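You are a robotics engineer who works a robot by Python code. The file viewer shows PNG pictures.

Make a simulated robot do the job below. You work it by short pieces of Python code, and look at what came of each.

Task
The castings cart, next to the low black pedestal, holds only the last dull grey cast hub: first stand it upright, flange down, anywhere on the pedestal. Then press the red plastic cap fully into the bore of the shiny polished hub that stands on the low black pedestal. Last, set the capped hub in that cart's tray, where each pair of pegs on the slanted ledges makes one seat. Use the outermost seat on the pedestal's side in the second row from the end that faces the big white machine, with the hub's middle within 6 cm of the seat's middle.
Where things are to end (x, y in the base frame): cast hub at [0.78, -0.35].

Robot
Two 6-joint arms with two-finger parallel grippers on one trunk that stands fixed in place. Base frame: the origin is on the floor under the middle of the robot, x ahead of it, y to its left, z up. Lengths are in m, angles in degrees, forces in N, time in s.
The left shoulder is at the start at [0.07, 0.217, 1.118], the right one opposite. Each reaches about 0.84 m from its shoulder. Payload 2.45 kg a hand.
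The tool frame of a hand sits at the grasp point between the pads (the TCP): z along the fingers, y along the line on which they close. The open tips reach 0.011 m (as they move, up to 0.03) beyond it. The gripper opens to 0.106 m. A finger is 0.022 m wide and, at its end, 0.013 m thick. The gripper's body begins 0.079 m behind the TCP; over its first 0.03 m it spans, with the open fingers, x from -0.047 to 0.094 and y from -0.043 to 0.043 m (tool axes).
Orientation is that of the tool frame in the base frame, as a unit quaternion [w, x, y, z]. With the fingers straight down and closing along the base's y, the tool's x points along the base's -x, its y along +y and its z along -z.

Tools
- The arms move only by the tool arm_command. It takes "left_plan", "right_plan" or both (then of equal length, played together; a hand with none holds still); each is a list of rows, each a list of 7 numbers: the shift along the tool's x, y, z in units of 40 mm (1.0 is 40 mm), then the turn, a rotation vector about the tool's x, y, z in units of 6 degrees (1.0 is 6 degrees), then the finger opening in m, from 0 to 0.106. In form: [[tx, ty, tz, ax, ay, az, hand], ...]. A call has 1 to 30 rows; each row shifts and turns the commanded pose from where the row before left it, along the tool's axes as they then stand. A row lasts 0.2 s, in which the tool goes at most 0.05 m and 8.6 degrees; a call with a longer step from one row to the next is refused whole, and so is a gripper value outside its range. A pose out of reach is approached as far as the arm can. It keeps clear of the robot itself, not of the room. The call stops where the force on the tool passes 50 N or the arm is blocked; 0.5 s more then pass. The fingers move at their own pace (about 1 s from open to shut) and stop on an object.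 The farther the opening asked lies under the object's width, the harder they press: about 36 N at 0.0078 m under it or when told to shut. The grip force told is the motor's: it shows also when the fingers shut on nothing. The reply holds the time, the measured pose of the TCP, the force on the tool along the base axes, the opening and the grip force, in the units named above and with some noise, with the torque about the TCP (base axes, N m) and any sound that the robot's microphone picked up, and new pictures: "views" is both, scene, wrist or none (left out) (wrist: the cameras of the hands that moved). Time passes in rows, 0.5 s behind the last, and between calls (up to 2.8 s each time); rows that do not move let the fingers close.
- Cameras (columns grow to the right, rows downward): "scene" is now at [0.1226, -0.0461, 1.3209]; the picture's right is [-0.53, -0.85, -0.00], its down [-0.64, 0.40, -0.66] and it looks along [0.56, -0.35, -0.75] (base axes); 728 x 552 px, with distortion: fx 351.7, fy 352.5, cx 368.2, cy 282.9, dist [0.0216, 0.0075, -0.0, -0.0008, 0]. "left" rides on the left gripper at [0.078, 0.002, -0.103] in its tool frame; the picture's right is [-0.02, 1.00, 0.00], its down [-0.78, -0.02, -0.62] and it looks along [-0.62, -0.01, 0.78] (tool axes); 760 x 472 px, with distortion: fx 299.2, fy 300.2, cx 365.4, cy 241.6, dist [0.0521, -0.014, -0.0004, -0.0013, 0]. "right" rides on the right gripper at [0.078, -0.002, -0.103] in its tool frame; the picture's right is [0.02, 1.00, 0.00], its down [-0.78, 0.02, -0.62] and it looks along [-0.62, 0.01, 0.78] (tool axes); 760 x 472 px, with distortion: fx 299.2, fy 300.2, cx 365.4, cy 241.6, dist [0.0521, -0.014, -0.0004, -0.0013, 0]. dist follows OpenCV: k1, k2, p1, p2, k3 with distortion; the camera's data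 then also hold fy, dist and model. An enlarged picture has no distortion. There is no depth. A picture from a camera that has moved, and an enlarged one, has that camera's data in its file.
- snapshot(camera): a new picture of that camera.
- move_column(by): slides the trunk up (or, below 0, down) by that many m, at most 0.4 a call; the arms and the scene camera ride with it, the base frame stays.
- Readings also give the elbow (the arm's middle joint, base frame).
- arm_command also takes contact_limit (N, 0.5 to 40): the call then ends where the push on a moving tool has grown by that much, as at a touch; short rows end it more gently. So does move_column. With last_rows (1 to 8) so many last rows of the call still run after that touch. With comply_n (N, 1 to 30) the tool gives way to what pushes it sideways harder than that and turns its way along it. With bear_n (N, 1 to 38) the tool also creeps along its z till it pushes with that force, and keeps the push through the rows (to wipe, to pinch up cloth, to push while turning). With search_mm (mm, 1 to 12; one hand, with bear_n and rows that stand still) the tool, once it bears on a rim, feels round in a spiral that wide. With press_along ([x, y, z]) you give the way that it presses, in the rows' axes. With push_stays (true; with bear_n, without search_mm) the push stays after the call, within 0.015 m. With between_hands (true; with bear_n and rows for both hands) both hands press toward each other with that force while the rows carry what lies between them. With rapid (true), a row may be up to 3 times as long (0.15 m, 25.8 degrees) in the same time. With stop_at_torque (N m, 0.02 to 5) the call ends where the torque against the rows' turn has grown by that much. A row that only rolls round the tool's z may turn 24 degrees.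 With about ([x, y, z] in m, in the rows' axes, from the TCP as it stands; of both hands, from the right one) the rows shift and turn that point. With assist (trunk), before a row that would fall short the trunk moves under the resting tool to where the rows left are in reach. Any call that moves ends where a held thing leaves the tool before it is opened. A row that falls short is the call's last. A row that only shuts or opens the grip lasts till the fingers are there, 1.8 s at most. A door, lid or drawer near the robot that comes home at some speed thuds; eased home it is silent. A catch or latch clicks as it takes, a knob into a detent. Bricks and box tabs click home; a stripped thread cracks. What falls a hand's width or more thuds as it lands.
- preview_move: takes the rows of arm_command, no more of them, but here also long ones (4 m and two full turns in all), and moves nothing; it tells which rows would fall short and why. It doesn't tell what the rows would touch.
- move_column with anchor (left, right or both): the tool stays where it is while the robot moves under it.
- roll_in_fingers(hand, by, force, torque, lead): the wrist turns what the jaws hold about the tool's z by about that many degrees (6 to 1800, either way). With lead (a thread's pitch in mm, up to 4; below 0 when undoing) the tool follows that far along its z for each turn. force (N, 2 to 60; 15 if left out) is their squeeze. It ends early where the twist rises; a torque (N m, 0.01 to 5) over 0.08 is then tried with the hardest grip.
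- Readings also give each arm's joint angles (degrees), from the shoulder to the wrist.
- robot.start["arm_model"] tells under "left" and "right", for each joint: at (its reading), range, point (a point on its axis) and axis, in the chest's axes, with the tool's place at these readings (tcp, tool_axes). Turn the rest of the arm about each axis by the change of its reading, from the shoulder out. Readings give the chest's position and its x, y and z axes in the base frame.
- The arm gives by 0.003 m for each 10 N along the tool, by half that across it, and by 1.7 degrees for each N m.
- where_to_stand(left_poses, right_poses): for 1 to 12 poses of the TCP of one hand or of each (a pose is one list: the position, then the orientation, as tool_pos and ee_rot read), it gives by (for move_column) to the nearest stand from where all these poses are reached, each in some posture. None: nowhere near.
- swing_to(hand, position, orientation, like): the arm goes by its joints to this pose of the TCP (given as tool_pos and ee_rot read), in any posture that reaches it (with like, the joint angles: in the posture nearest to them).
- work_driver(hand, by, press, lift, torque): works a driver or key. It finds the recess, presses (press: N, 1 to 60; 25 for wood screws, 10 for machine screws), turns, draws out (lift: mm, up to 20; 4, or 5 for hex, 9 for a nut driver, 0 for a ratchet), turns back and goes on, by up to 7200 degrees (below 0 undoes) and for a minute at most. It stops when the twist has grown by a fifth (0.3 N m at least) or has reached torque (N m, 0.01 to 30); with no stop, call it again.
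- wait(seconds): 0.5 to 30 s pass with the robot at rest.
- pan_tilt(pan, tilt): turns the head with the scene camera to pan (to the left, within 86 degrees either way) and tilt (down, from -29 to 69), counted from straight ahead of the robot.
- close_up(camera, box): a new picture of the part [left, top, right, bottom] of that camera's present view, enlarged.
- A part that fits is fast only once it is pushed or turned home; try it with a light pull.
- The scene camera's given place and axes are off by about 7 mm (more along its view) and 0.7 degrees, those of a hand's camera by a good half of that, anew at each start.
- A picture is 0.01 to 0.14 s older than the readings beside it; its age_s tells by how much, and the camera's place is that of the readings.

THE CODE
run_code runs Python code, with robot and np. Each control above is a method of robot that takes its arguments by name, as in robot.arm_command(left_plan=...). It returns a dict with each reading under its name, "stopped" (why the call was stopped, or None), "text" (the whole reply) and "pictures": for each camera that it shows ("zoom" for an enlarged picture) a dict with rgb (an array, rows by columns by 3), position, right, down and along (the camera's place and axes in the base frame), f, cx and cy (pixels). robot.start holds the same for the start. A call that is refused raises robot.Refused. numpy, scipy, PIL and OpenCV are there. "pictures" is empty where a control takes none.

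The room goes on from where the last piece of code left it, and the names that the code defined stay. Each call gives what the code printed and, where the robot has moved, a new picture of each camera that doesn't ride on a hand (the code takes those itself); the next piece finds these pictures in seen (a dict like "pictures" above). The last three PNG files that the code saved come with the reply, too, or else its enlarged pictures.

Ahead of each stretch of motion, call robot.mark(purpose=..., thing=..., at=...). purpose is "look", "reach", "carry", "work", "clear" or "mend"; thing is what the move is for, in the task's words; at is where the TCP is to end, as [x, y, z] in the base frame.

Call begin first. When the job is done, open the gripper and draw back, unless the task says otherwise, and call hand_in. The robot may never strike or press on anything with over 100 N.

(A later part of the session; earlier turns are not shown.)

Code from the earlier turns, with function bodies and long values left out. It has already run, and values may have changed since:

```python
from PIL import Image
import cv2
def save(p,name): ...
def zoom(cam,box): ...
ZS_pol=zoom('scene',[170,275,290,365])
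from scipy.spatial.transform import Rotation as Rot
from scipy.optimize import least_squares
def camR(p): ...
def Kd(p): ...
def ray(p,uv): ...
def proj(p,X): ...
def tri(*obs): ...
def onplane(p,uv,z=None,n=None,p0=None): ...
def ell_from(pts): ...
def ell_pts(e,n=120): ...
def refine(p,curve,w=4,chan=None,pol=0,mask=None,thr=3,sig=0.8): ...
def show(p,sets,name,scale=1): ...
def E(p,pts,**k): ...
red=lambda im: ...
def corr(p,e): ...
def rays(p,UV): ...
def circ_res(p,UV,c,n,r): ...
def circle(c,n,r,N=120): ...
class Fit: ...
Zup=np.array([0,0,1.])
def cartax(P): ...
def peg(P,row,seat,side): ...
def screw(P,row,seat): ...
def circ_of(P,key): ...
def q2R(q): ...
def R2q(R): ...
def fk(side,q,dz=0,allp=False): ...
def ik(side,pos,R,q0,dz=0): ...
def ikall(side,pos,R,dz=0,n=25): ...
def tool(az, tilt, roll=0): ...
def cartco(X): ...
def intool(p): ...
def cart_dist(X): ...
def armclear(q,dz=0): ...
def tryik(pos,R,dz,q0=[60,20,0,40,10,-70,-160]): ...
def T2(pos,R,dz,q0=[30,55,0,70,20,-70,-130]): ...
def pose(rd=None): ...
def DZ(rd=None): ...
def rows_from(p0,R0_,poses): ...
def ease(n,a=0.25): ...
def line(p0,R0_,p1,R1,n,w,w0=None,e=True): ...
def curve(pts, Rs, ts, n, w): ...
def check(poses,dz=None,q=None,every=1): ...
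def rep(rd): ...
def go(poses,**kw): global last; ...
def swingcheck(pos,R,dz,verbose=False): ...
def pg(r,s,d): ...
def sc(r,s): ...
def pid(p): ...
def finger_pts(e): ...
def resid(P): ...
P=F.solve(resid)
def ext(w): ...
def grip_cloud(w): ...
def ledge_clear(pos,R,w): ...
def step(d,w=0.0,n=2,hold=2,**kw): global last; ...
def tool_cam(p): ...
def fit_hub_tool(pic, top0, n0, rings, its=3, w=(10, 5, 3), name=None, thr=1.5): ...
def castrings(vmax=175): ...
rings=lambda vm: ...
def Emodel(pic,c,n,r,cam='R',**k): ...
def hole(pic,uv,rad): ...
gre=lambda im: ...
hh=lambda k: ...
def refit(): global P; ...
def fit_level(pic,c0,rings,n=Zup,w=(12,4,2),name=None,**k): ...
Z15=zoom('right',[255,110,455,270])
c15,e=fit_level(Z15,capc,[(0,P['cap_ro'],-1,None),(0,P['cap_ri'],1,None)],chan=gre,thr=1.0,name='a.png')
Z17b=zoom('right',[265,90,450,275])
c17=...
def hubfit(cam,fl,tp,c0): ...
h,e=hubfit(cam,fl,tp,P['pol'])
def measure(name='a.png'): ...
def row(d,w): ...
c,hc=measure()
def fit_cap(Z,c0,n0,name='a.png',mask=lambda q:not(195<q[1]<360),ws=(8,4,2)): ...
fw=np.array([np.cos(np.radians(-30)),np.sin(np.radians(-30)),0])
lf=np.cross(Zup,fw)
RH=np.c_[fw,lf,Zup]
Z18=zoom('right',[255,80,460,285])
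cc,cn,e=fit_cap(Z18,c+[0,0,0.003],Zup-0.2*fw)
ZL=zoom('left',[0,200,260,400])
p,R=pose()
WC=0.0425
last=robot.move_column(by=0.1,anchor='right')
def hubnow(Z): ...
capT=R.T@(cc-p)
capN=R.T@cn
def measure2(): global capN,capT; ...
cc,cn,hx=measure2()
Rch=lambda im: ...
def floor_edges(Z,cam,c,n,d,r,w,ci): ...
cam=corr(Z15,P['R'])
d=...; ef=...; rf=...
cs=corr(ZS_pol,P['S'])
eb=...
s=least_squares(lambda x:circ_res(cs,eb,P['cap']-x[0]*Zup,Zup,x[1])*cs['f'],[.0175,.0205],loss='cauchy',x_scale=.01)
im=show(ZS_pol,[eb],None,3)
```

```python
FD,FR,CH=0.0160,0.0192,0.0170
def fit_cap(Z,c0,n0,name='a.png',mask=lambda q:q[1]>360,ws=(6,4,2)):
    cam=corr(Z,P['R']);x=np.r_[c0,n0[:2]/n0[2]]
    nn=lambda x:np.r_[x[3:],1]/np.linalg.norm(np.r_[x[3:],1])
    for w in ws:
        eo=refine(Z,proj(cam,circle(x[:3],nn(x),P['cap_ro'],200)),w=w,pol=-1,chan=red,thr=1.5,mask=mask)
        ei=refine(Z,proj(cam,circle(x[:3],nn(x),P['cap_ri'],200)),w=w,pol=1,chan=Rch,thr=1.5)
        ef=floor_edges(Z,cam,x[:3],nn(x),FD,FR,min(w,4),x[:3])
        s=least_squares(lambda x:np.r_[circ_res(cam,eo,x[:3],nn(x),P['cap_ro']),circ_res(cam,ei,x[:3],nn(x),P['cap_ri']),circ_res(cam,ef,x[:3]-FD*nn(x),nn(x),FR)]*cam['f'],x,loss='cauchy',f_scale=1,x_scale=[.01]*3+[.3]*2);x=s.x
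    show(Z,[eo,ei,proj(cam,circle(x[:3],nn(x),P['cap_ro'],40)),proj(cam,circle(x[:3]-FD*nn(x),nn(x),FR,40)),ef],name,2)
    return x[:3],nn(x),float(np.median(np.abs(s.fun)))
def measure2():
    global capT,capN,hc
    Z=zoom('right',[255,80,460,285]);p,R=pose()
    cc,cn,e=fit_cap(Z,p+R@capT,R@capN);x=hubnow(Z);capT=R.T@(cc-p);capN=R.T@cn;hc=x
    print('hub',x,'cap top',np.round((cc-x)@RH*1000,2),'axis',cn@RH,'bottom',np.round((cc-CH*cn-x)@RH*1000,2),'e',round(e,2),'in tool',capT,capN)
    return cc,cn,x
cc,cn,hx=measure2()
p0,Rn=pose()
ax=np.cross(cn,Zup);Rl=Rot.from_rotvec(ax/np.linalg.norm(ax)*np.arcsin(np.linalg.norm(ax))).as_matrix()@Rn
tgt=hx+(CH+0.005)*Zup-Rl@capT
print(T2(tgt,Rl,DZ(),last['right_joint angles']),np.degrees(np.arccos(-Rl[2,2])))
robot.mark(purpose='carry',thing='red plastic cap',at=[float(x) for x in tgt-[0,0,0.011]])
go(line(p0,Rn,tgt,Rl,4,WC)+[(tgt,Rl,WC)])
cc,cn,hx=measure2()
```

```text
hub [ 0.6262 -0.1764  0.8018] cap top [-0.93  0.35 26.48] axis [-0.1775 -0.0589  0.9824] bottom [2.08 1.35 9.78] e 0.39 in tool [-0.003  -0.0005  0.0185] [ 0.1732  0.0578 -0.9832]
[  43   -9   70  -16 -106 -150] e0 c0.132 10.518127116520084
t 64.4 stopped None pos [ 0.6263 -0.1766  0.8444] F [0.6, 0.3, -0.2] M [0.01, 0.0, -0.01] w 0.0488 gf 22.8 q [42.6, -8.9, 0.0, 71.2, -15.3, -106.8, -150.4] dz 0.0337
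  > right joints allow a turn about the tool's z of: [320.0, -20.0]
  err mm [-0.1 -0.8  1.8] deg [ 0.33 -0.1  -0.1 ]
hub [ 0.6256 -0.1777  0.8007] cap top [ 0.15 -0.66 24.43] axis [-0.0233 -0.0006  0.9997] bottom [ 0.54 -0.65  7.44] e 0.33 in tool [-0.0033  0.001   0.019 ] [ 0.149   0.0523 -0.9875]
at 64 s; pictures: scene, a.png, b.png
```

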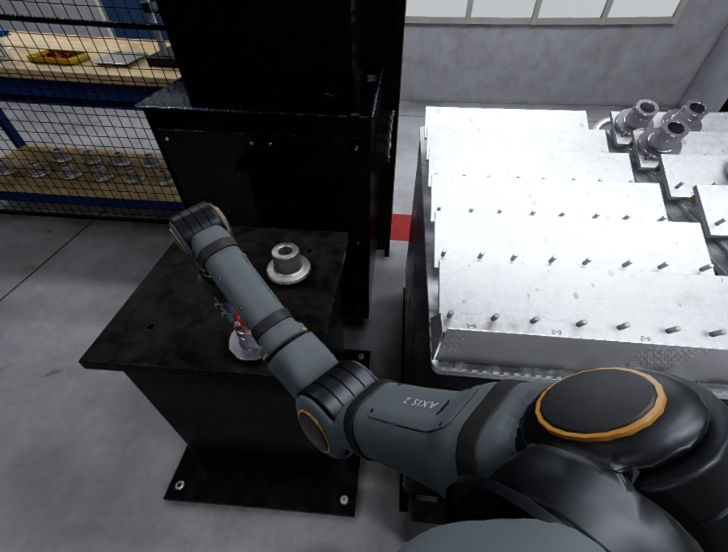

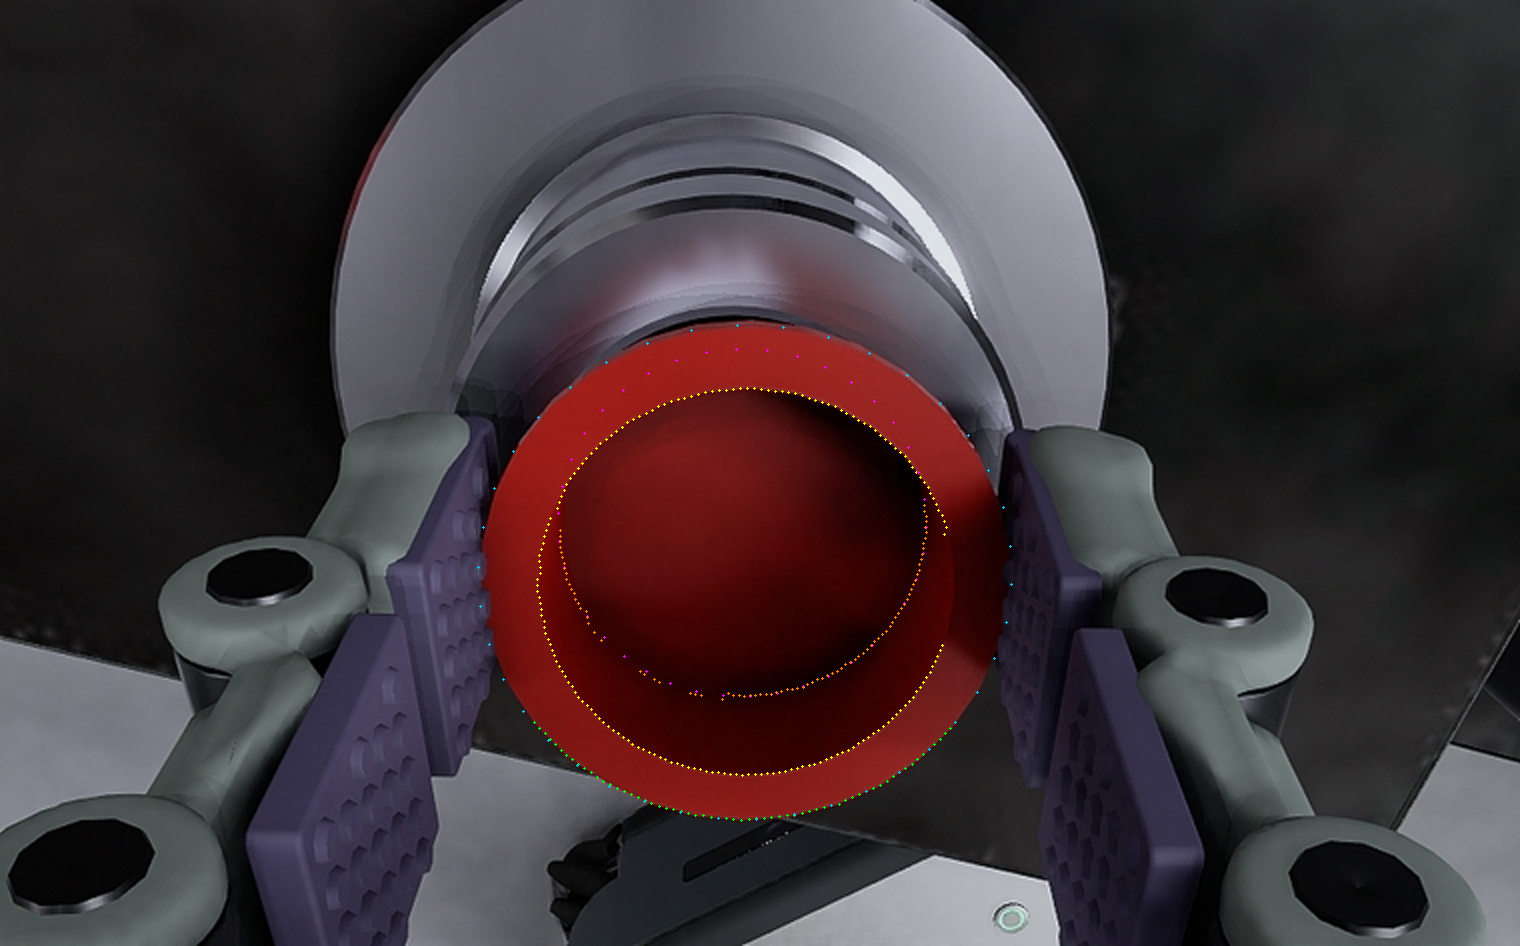

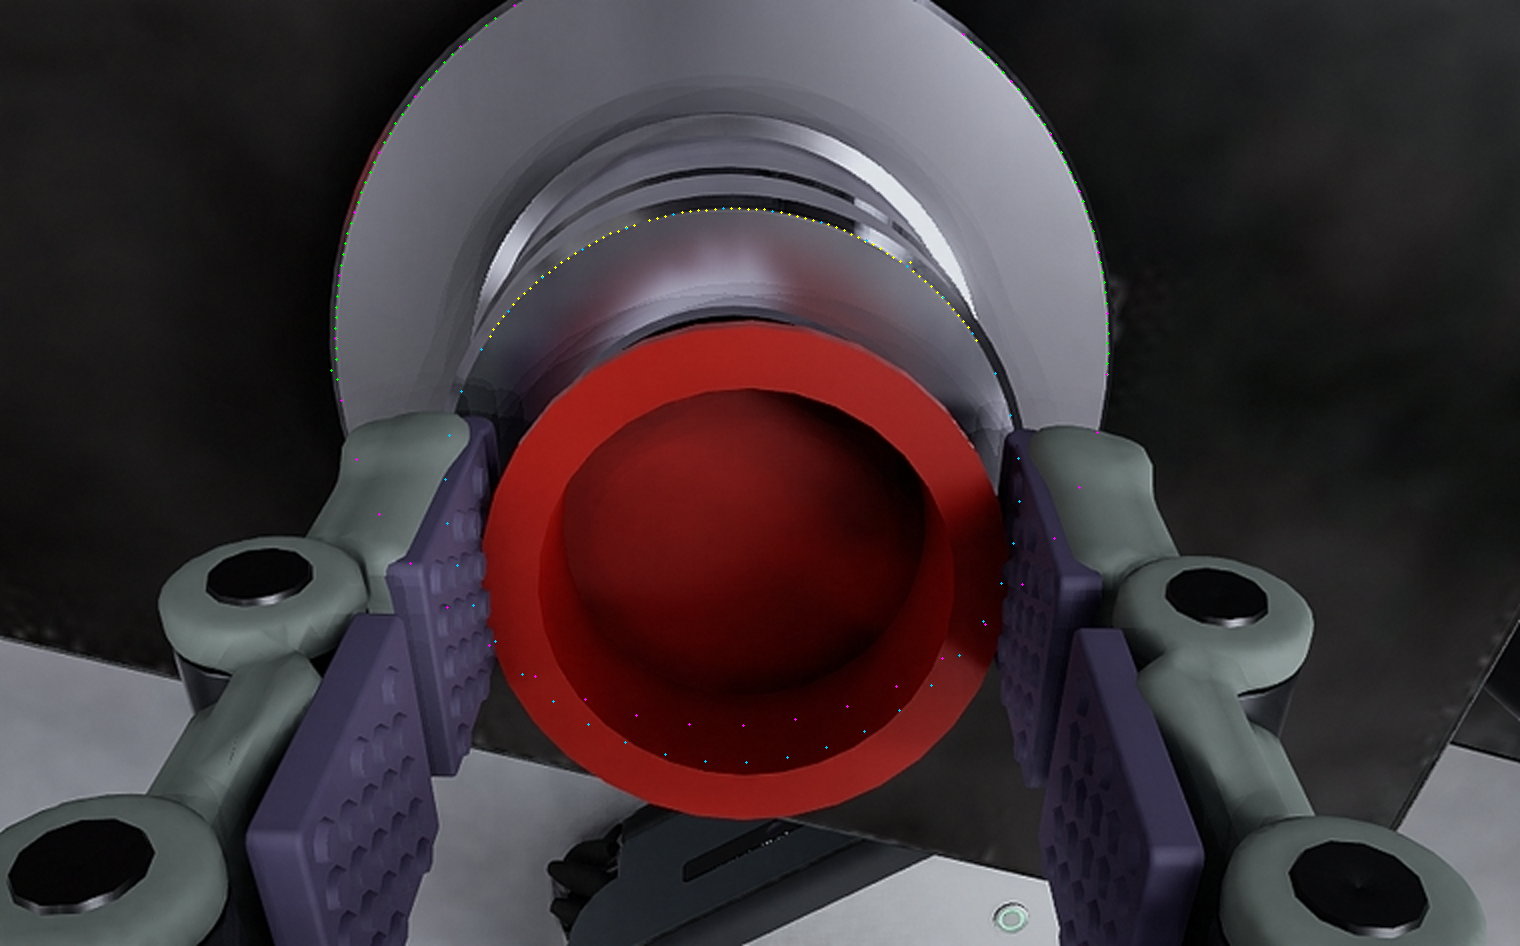

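```python
ZS=zoom('scene',[205,290,285,370]);cs=corr(ZS,P['S'])
show(ZS,[proj(cs,circle(cc,cn,P['cap_ro'],40)),proj(cs,circle(hx,Zup,h[4],40)),proj(cs,circle(cc-CH*cn,cn,0.0205,40)),proj(cs,circle(hx-0.0553*Zup,Zup,h[3],40))],'a.png',2)
ul=proj(corr(robot.snapshot(camera='left')['pictures']['left'],P['L']),cc)[0];print(ul)
ZL=zoom('left',[int(ul[0]-60),int(ul[1]-40),int(ul[0]+60),int(ul[1]+40)]);save(ZL,'b.png')
```

```text
[109.0739 272.5826]
at 64 s; pictures: a.png, b.png
```

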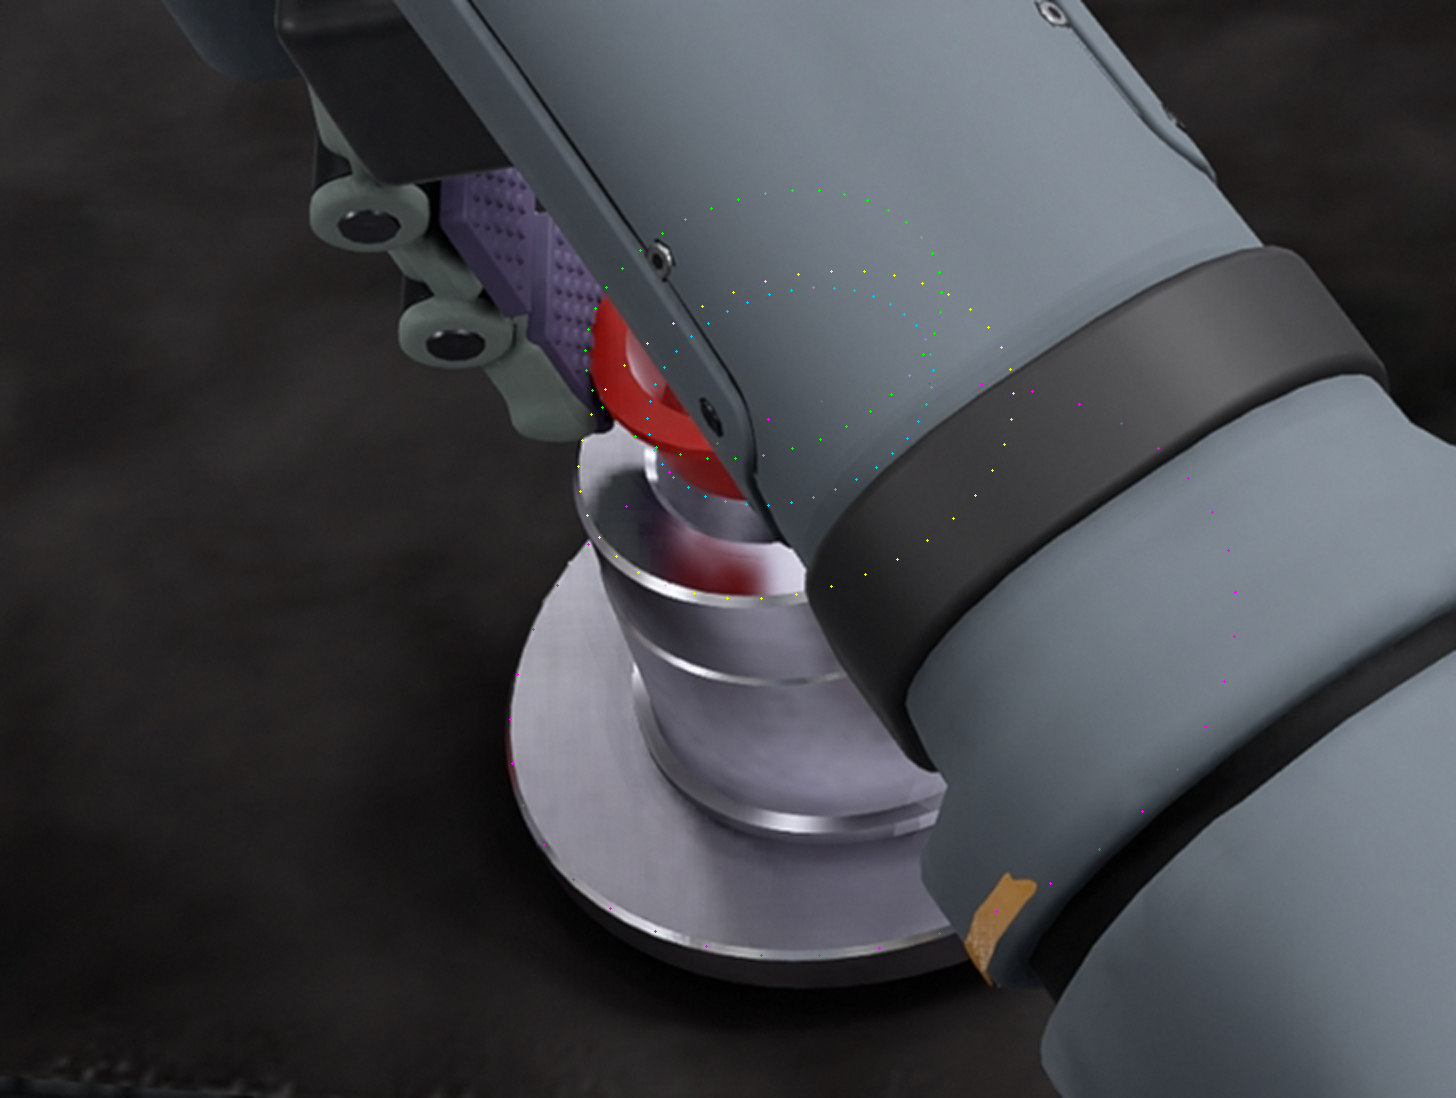

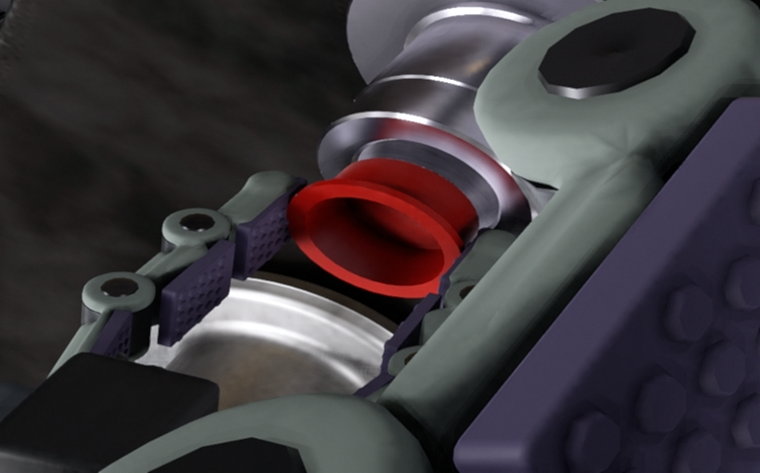

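```python
step(-0.00085*fw+0.00065*lf-0.006*Zup,w=WC,n=3,hold=1)
cc,cn,hx=measure2()
ZS=zoom('scene',[205,290,285,370]);cs=corr(ZS,P['S'])
ZL=zoom('left',[int(ul[0]-60),int(ul[1]-40),int(ul[0]+60),int(ul[1]+40)]);cl=corr(ZL,P['L'])
def ov(Z,c): return show(Z,[proj(c,circle(cc,cn,P['cap_ro'],60)),proj(c,circle(hx,Zup,h[4],60)),proj(c,circle(cc-CH*cn,cn,0.0205,60)),proj(c,circle(cc,cn,P['cap_ri'],60))],None,3)
Image.fromarray(np.hstack([ov(ZS,cs)[300:1100,700:1500],ov(ZL,cl)[200:1000,800:1700]])).save('b.png')
```

```text
t 65.6 stopped None pos [ 0.6257 -0.1753  0.8372] F [0.1, -0.3, 1.0] M [0.0, 0.04, -0.03] w 0.0488 gf 22.5 q [42.0, -9.2, 0.0, 71.0, -15.4, -106.0, -150.3] dz 0.0337
  > right joints allow a turn about the tool's z of: [320.0, -20.0]
hub [ 0.626  -0.1772  0.8007] cap top [-1.54  0.41 18.39] axis [-0.0217 -0.0028  0.9998] bottom [-1.18  0.46  1.4 ] e 0.31 in tool [-0.0035  0.0002  0.0178] [ 0.1501  0.0527 -0.9873]
at 66 s; pictures: scene, a.png, b.png
```

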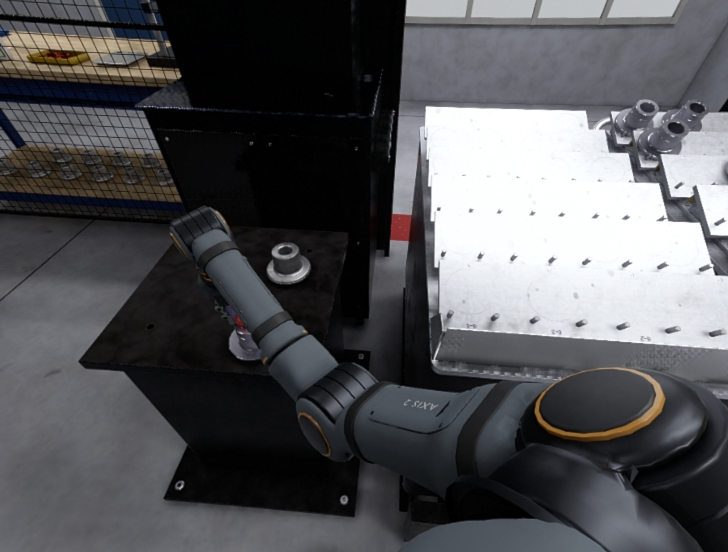

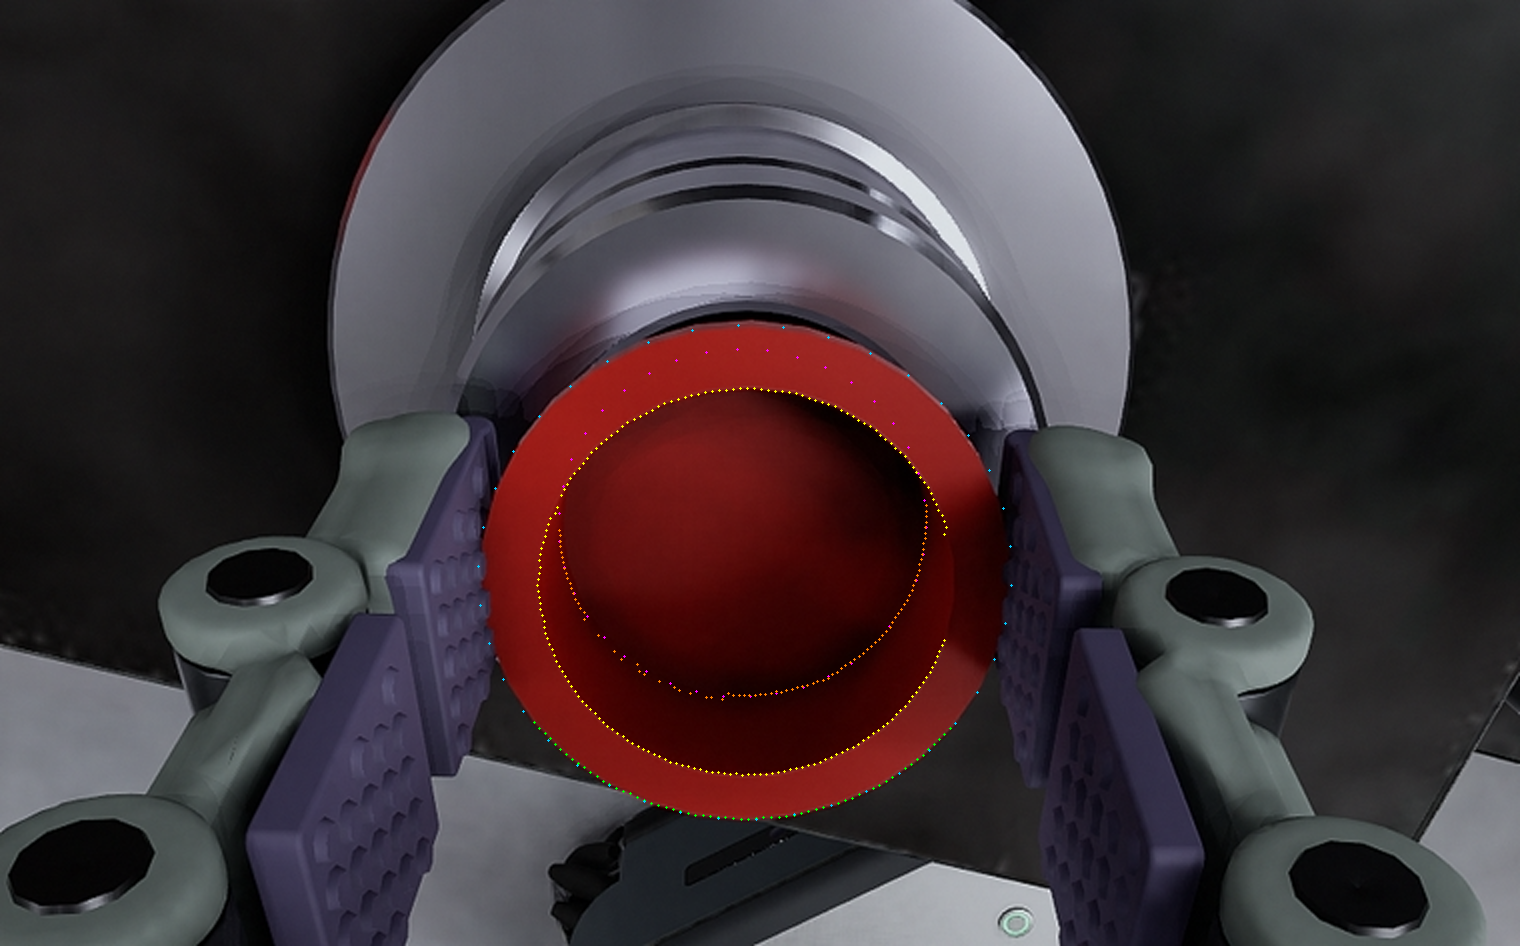

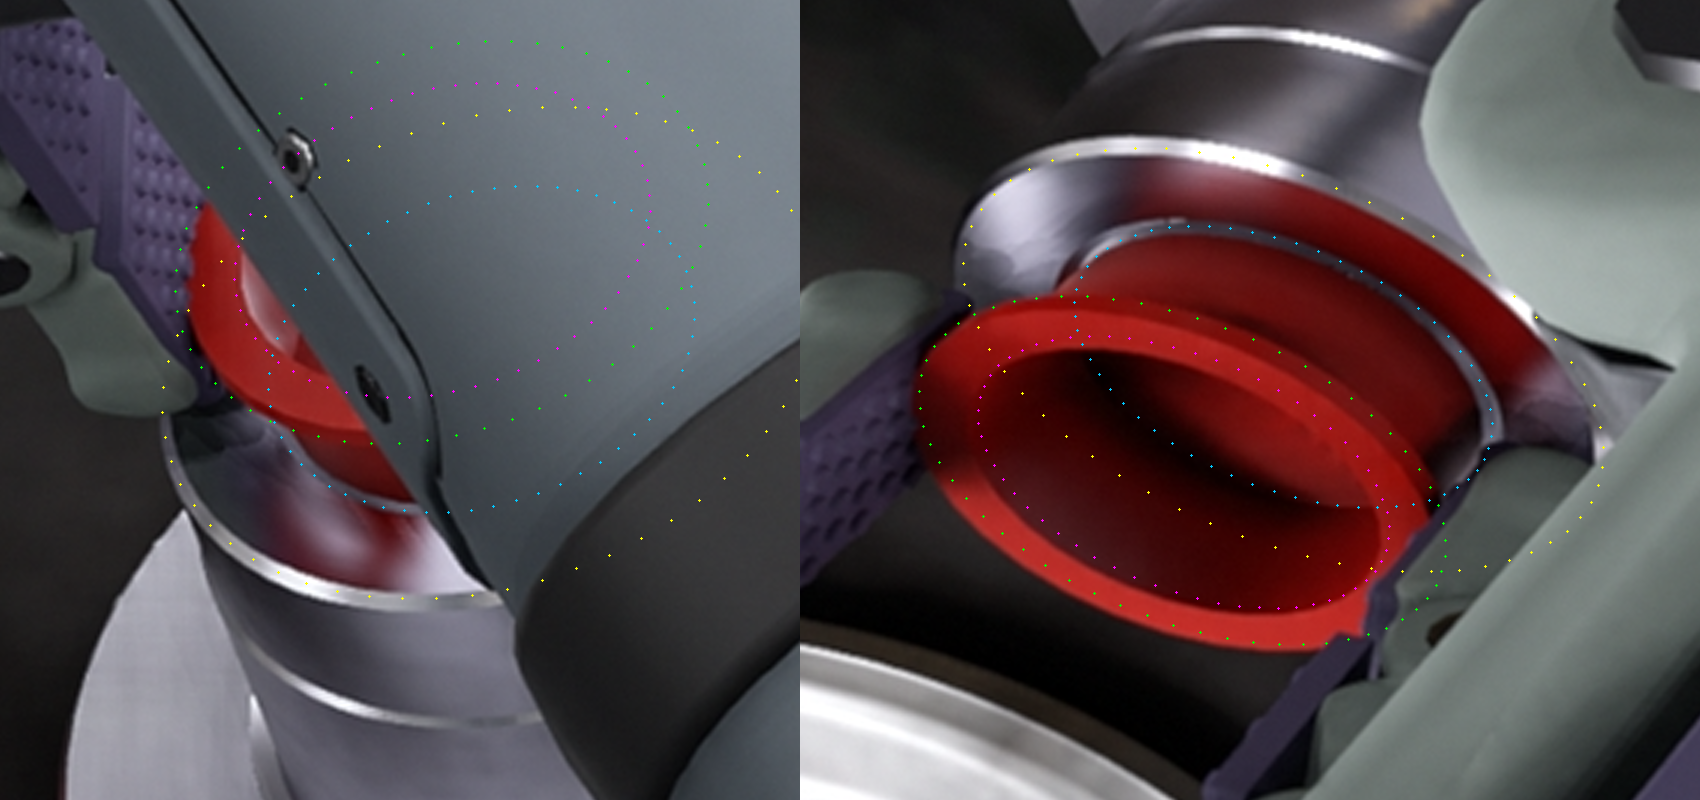

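```python
step(0.0008*fw-0.00045*lf-0.0012*Zup,w=WC,n=1,hold=1)
cc,cn,hx=measure2()
ZS=zoom('scene',[205,290,285,370]);cs=corr(ZS,P['S'])
ZL=zoom('left',[int(ul[0]-60),int(ul[1]-40),int(ul[0]+60),int(ul[1]+40)]);cl=corr(ZL,P['L'])
Image.fromarray(np.hstack([ov(ZS,cs)[300:1100,700:1500],ov(ZL,cl)[200:1000,800:1700]])).save('b.png')
```

```text
t 66.2 stopped None pos [ 0.6262 -0.1769  0.8372] F [0.0, 0.1, 1.2] M [0.01, 0.01, -0.01] w 0.0488 gf 23.1 q [42.0, -8.9, 0.0, 70.7, -15.2, -105.8, -150.3] dz 0.0337
  > right joints allow a turn about the tool's z of: [320.0, -20.0]
hub [ 0.6274 -0.1771  0.801 ] cap top [-0.34 -0.43 16.87] axis [-0.0157 -0.0056  0.9999] bottom [-0.07 -0.34 -0.13] e 0.36 in tool [-0.0025 -0.001   0.0191] [ 0.1558  0.0556 -0.9862]
at 66 s; pictures: scene, a.png, b.png
```

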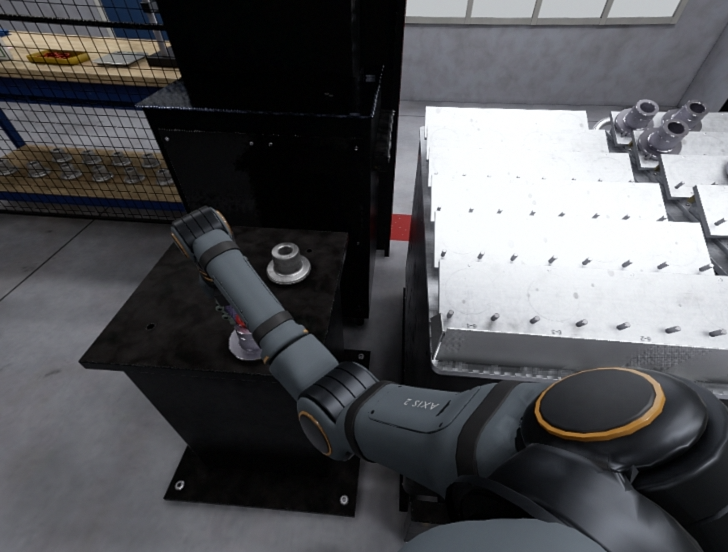

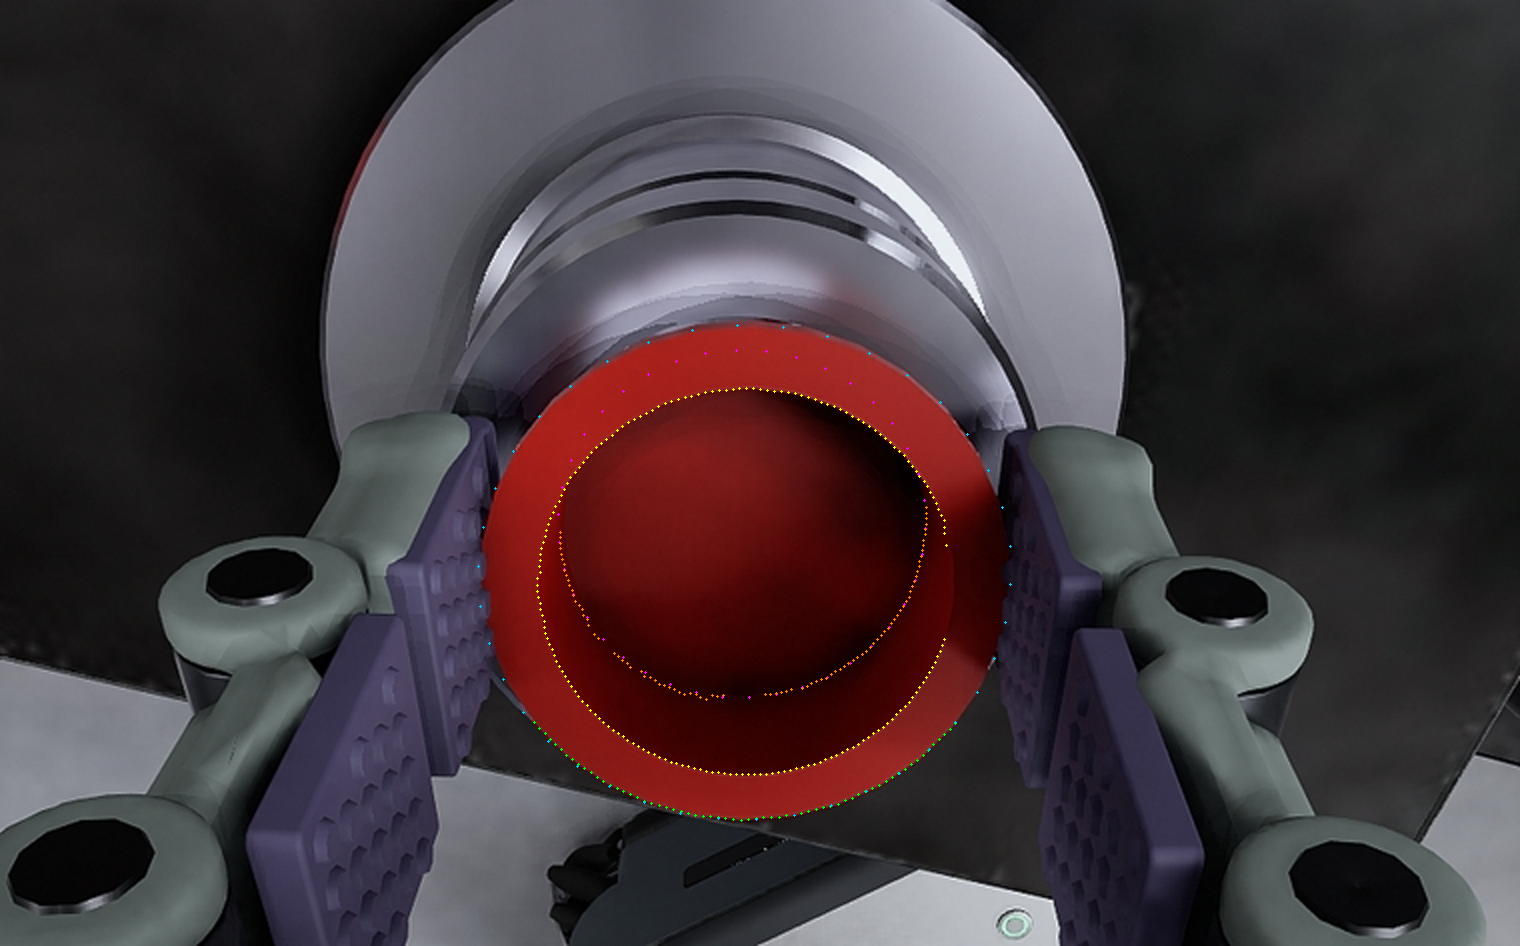

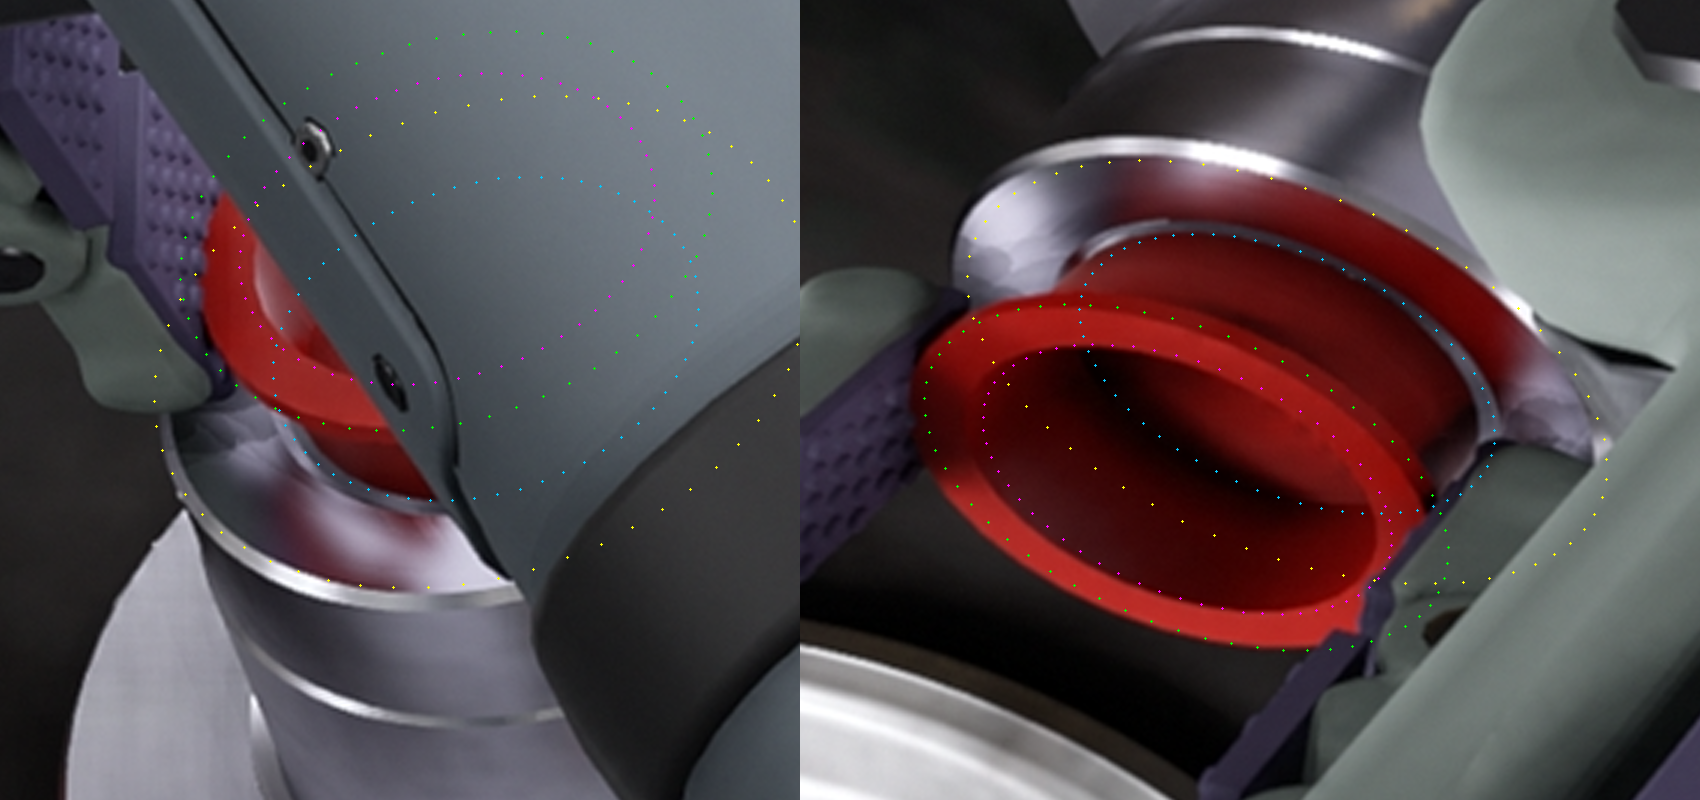

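```python
p,R=pose()
rows=[row(-0.00025*fw+0.00025*lf-0.0008*Zup,WC)]+[row([0,0,-0.0012],WC)]*5
last=robot.arm_command(right_plan=rows,contact_limit=3);rep(last)
cc,cn,hx=measure2()
ZS=zoom('scene',[205,290,285,370]);cs=corr(ZS,P['S'])
ZL=zoom('left',[int(ul[0]-60),int(ul[1]-40),int(ul[0]+60),int(ul[1]+40)]);cl=corr(ZL,P['L'])
Image.fromarray(np.hstack([ov(ZS,cs)[300:1100,700:1500],ov(ZL,cl)[200:1000,800:1700]])).save('b.png')
```

```text
t 68.1 stopped stopped in row 6 (right hand): the force on the tool changed by as much as was asked; the commanded pose now lies on the row's line, as far along as the tool got pos [ 0.6268 -0.1748  0.8327] F [-0.7, 0.0, -0.5] M [0.03, 0.0, 0.02] w 0.0488 gf 22.9 q [41.9, -8.9, 0.0, 70.1, -15.1, -105.2, -150.1] dz 0.0336
  > right joints allow a turn about the tool's z of: [320.0, -20.0]
  > stopped in row 6 (right hand): the force on the tool changed by as much as was asked; the commanded pose now lies on the row's line, as far along as the tool got
hub [ 0.6264 -0.1777  0.8003] cap top [-0.44  0.28 12.43] axis [-0.0021 -0.0108  0.9999] bottom [-0.41  0.47 -4.57] e 0.35 in tool [-0.0028  0.0014  0.0199] [ 0.1673  0.0615 -0.984 ]
at 68 s; pictures: scene, a.png, b.png
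```

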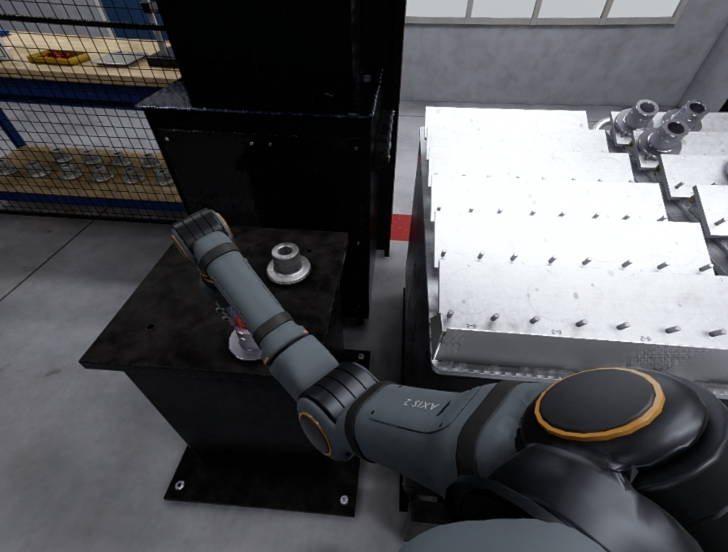

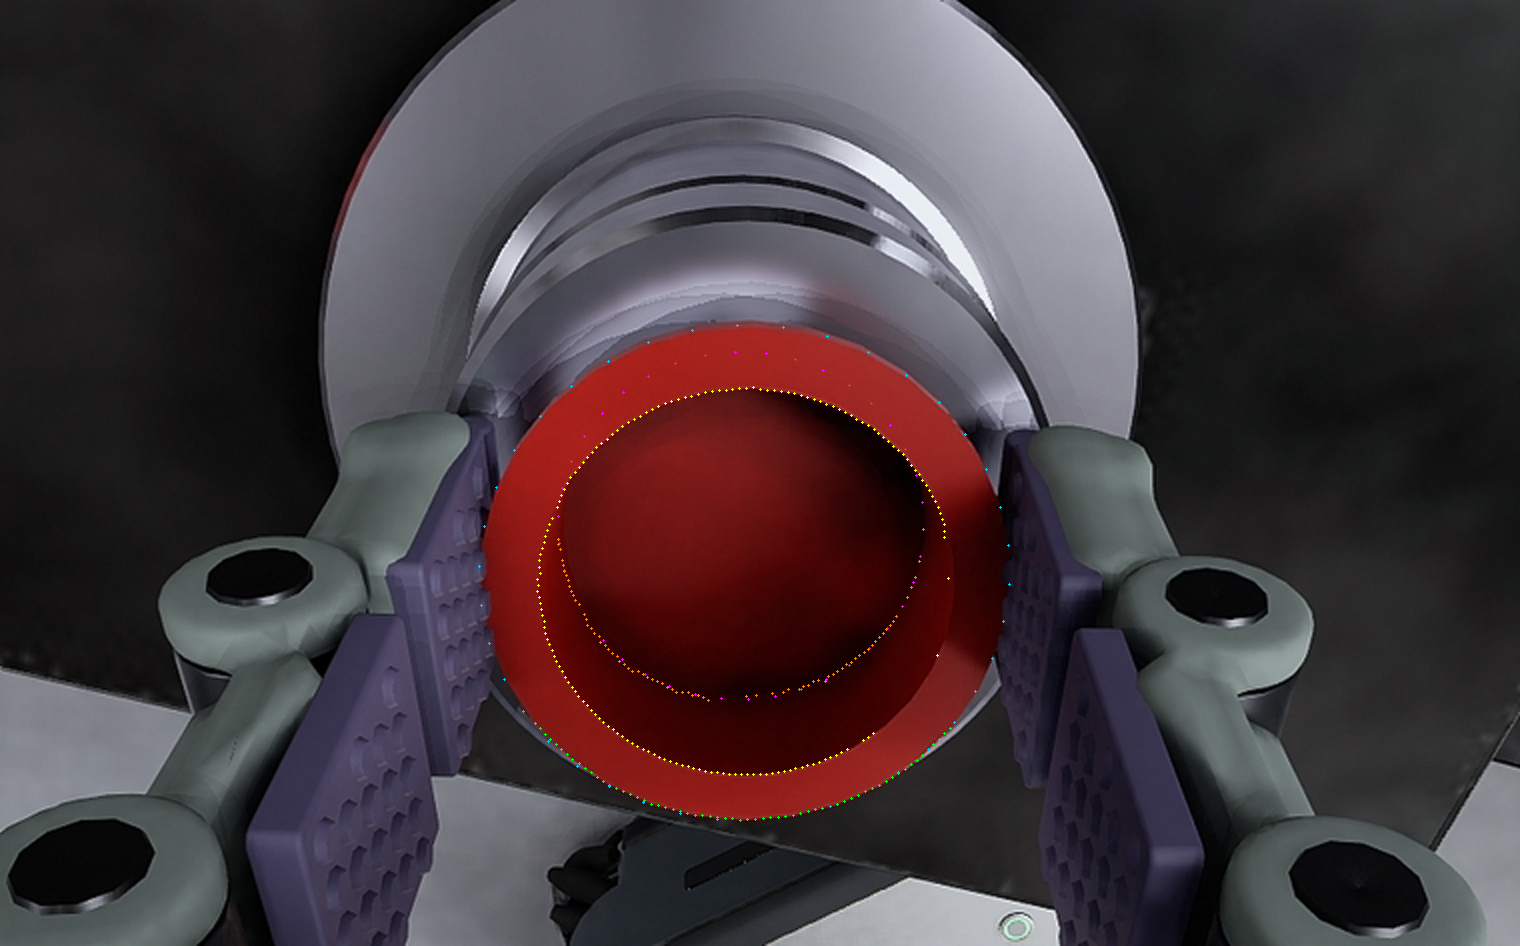

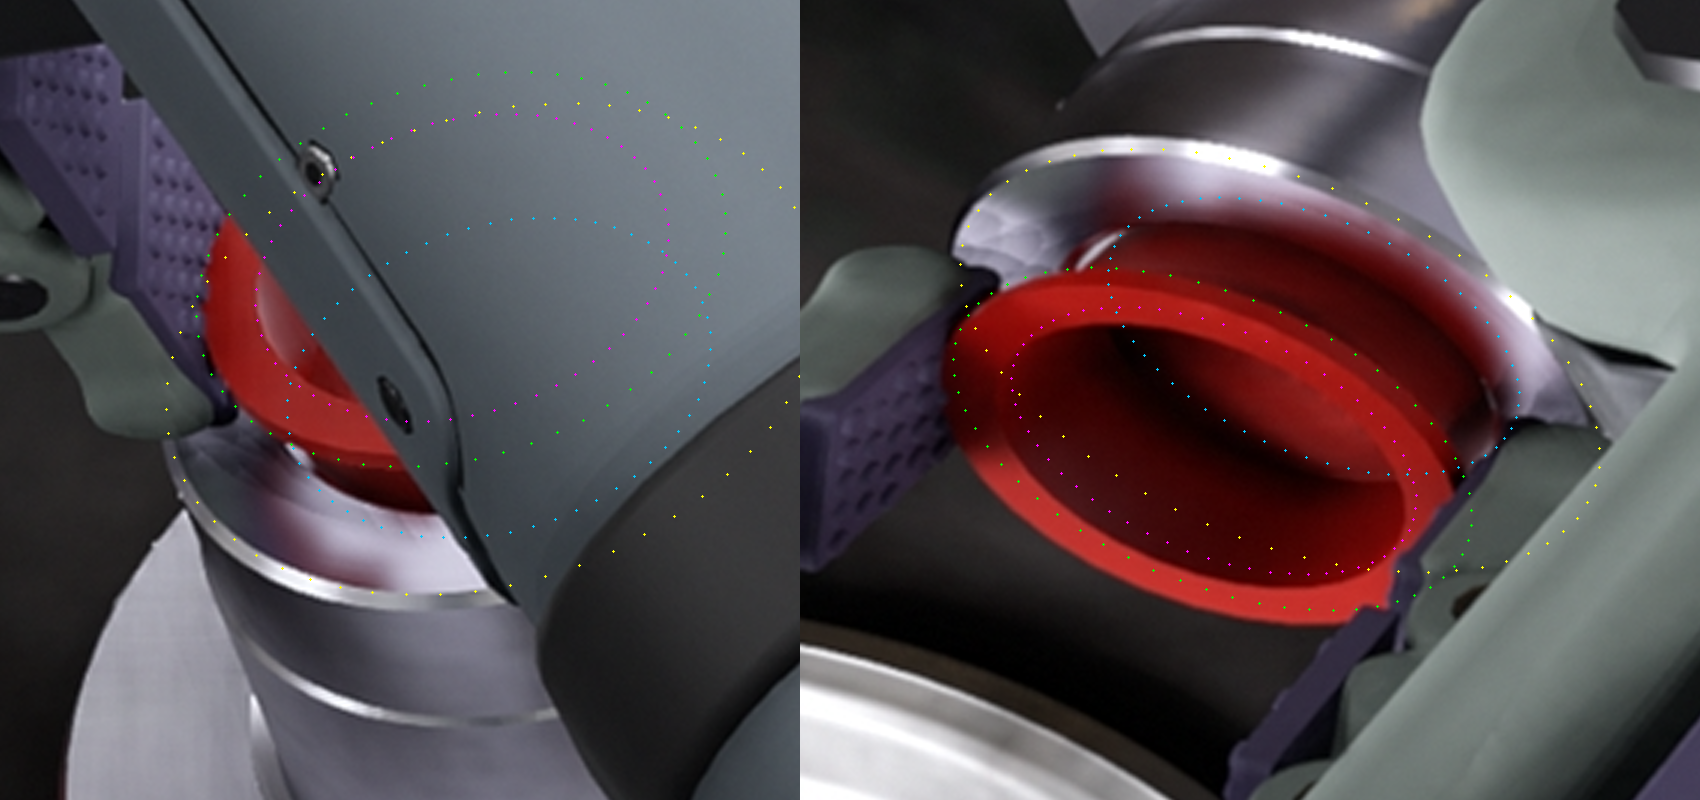

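```python
p0,Rn=pose()
Rv=tool(-30,0,180)
hubc=np.array([0.6264,-0.1773,0.8005])
abv=hubc+[0,0,0.0135+0.004+0.029]
print(T2(abv,Rv,DZ(),last['right_joint angles']))
robot.mark(purpose='work',thing='red plastic cap',at=[float(x) for x in hubc+[0,0,0.031]])
WP=0.037
go([(p0,Rn,0.058)]+line(p0,Rn,abv,Rv,3,0.058)+[(abv,Rv,WP)],views='wrist')
Z=zoom('right',[255,80,460,285]);p,R=pose()
ZS=zoom('scene',[205,290,285,370]);ZL=zoom('left',[int(ul[0]-60),int(ul[1]-40),int(ul[0]+60),int(ul[1]+40)])
cam=corr(Z,P['R'])
show(Z,[proj(cam,circle(hubc+0.0128*Zup,Zup,P['cap_ro'],40)),proj(cam,circle(hubc,Zup,h[4],40))],'a.png',2);save(ZS,'b.png');save(ZL,'c.png')
```

```text
[  49   -5   61   -3 -110 -148] e0 c0.127
t 70.3 stopped None pos [ 0.6266 -0.1784  0.8453] F [0.1, -0.4, 0.3] M [-0.05, -0.01, -0.01] w 0.0368 gf 0.2 q [48.6, -4.5, 0.0, 62.2, -3.3, -110.7, -147.6] dz 0.0337
  > right joints allow a turn about the tool's z of: [320.0, -20.0]
  err mm [ 0.2 -1.1 -1.7] deg [-0.08  0.14 -0.13]
at 70 s; pictures: scene, a.png, b.png, c.png
```

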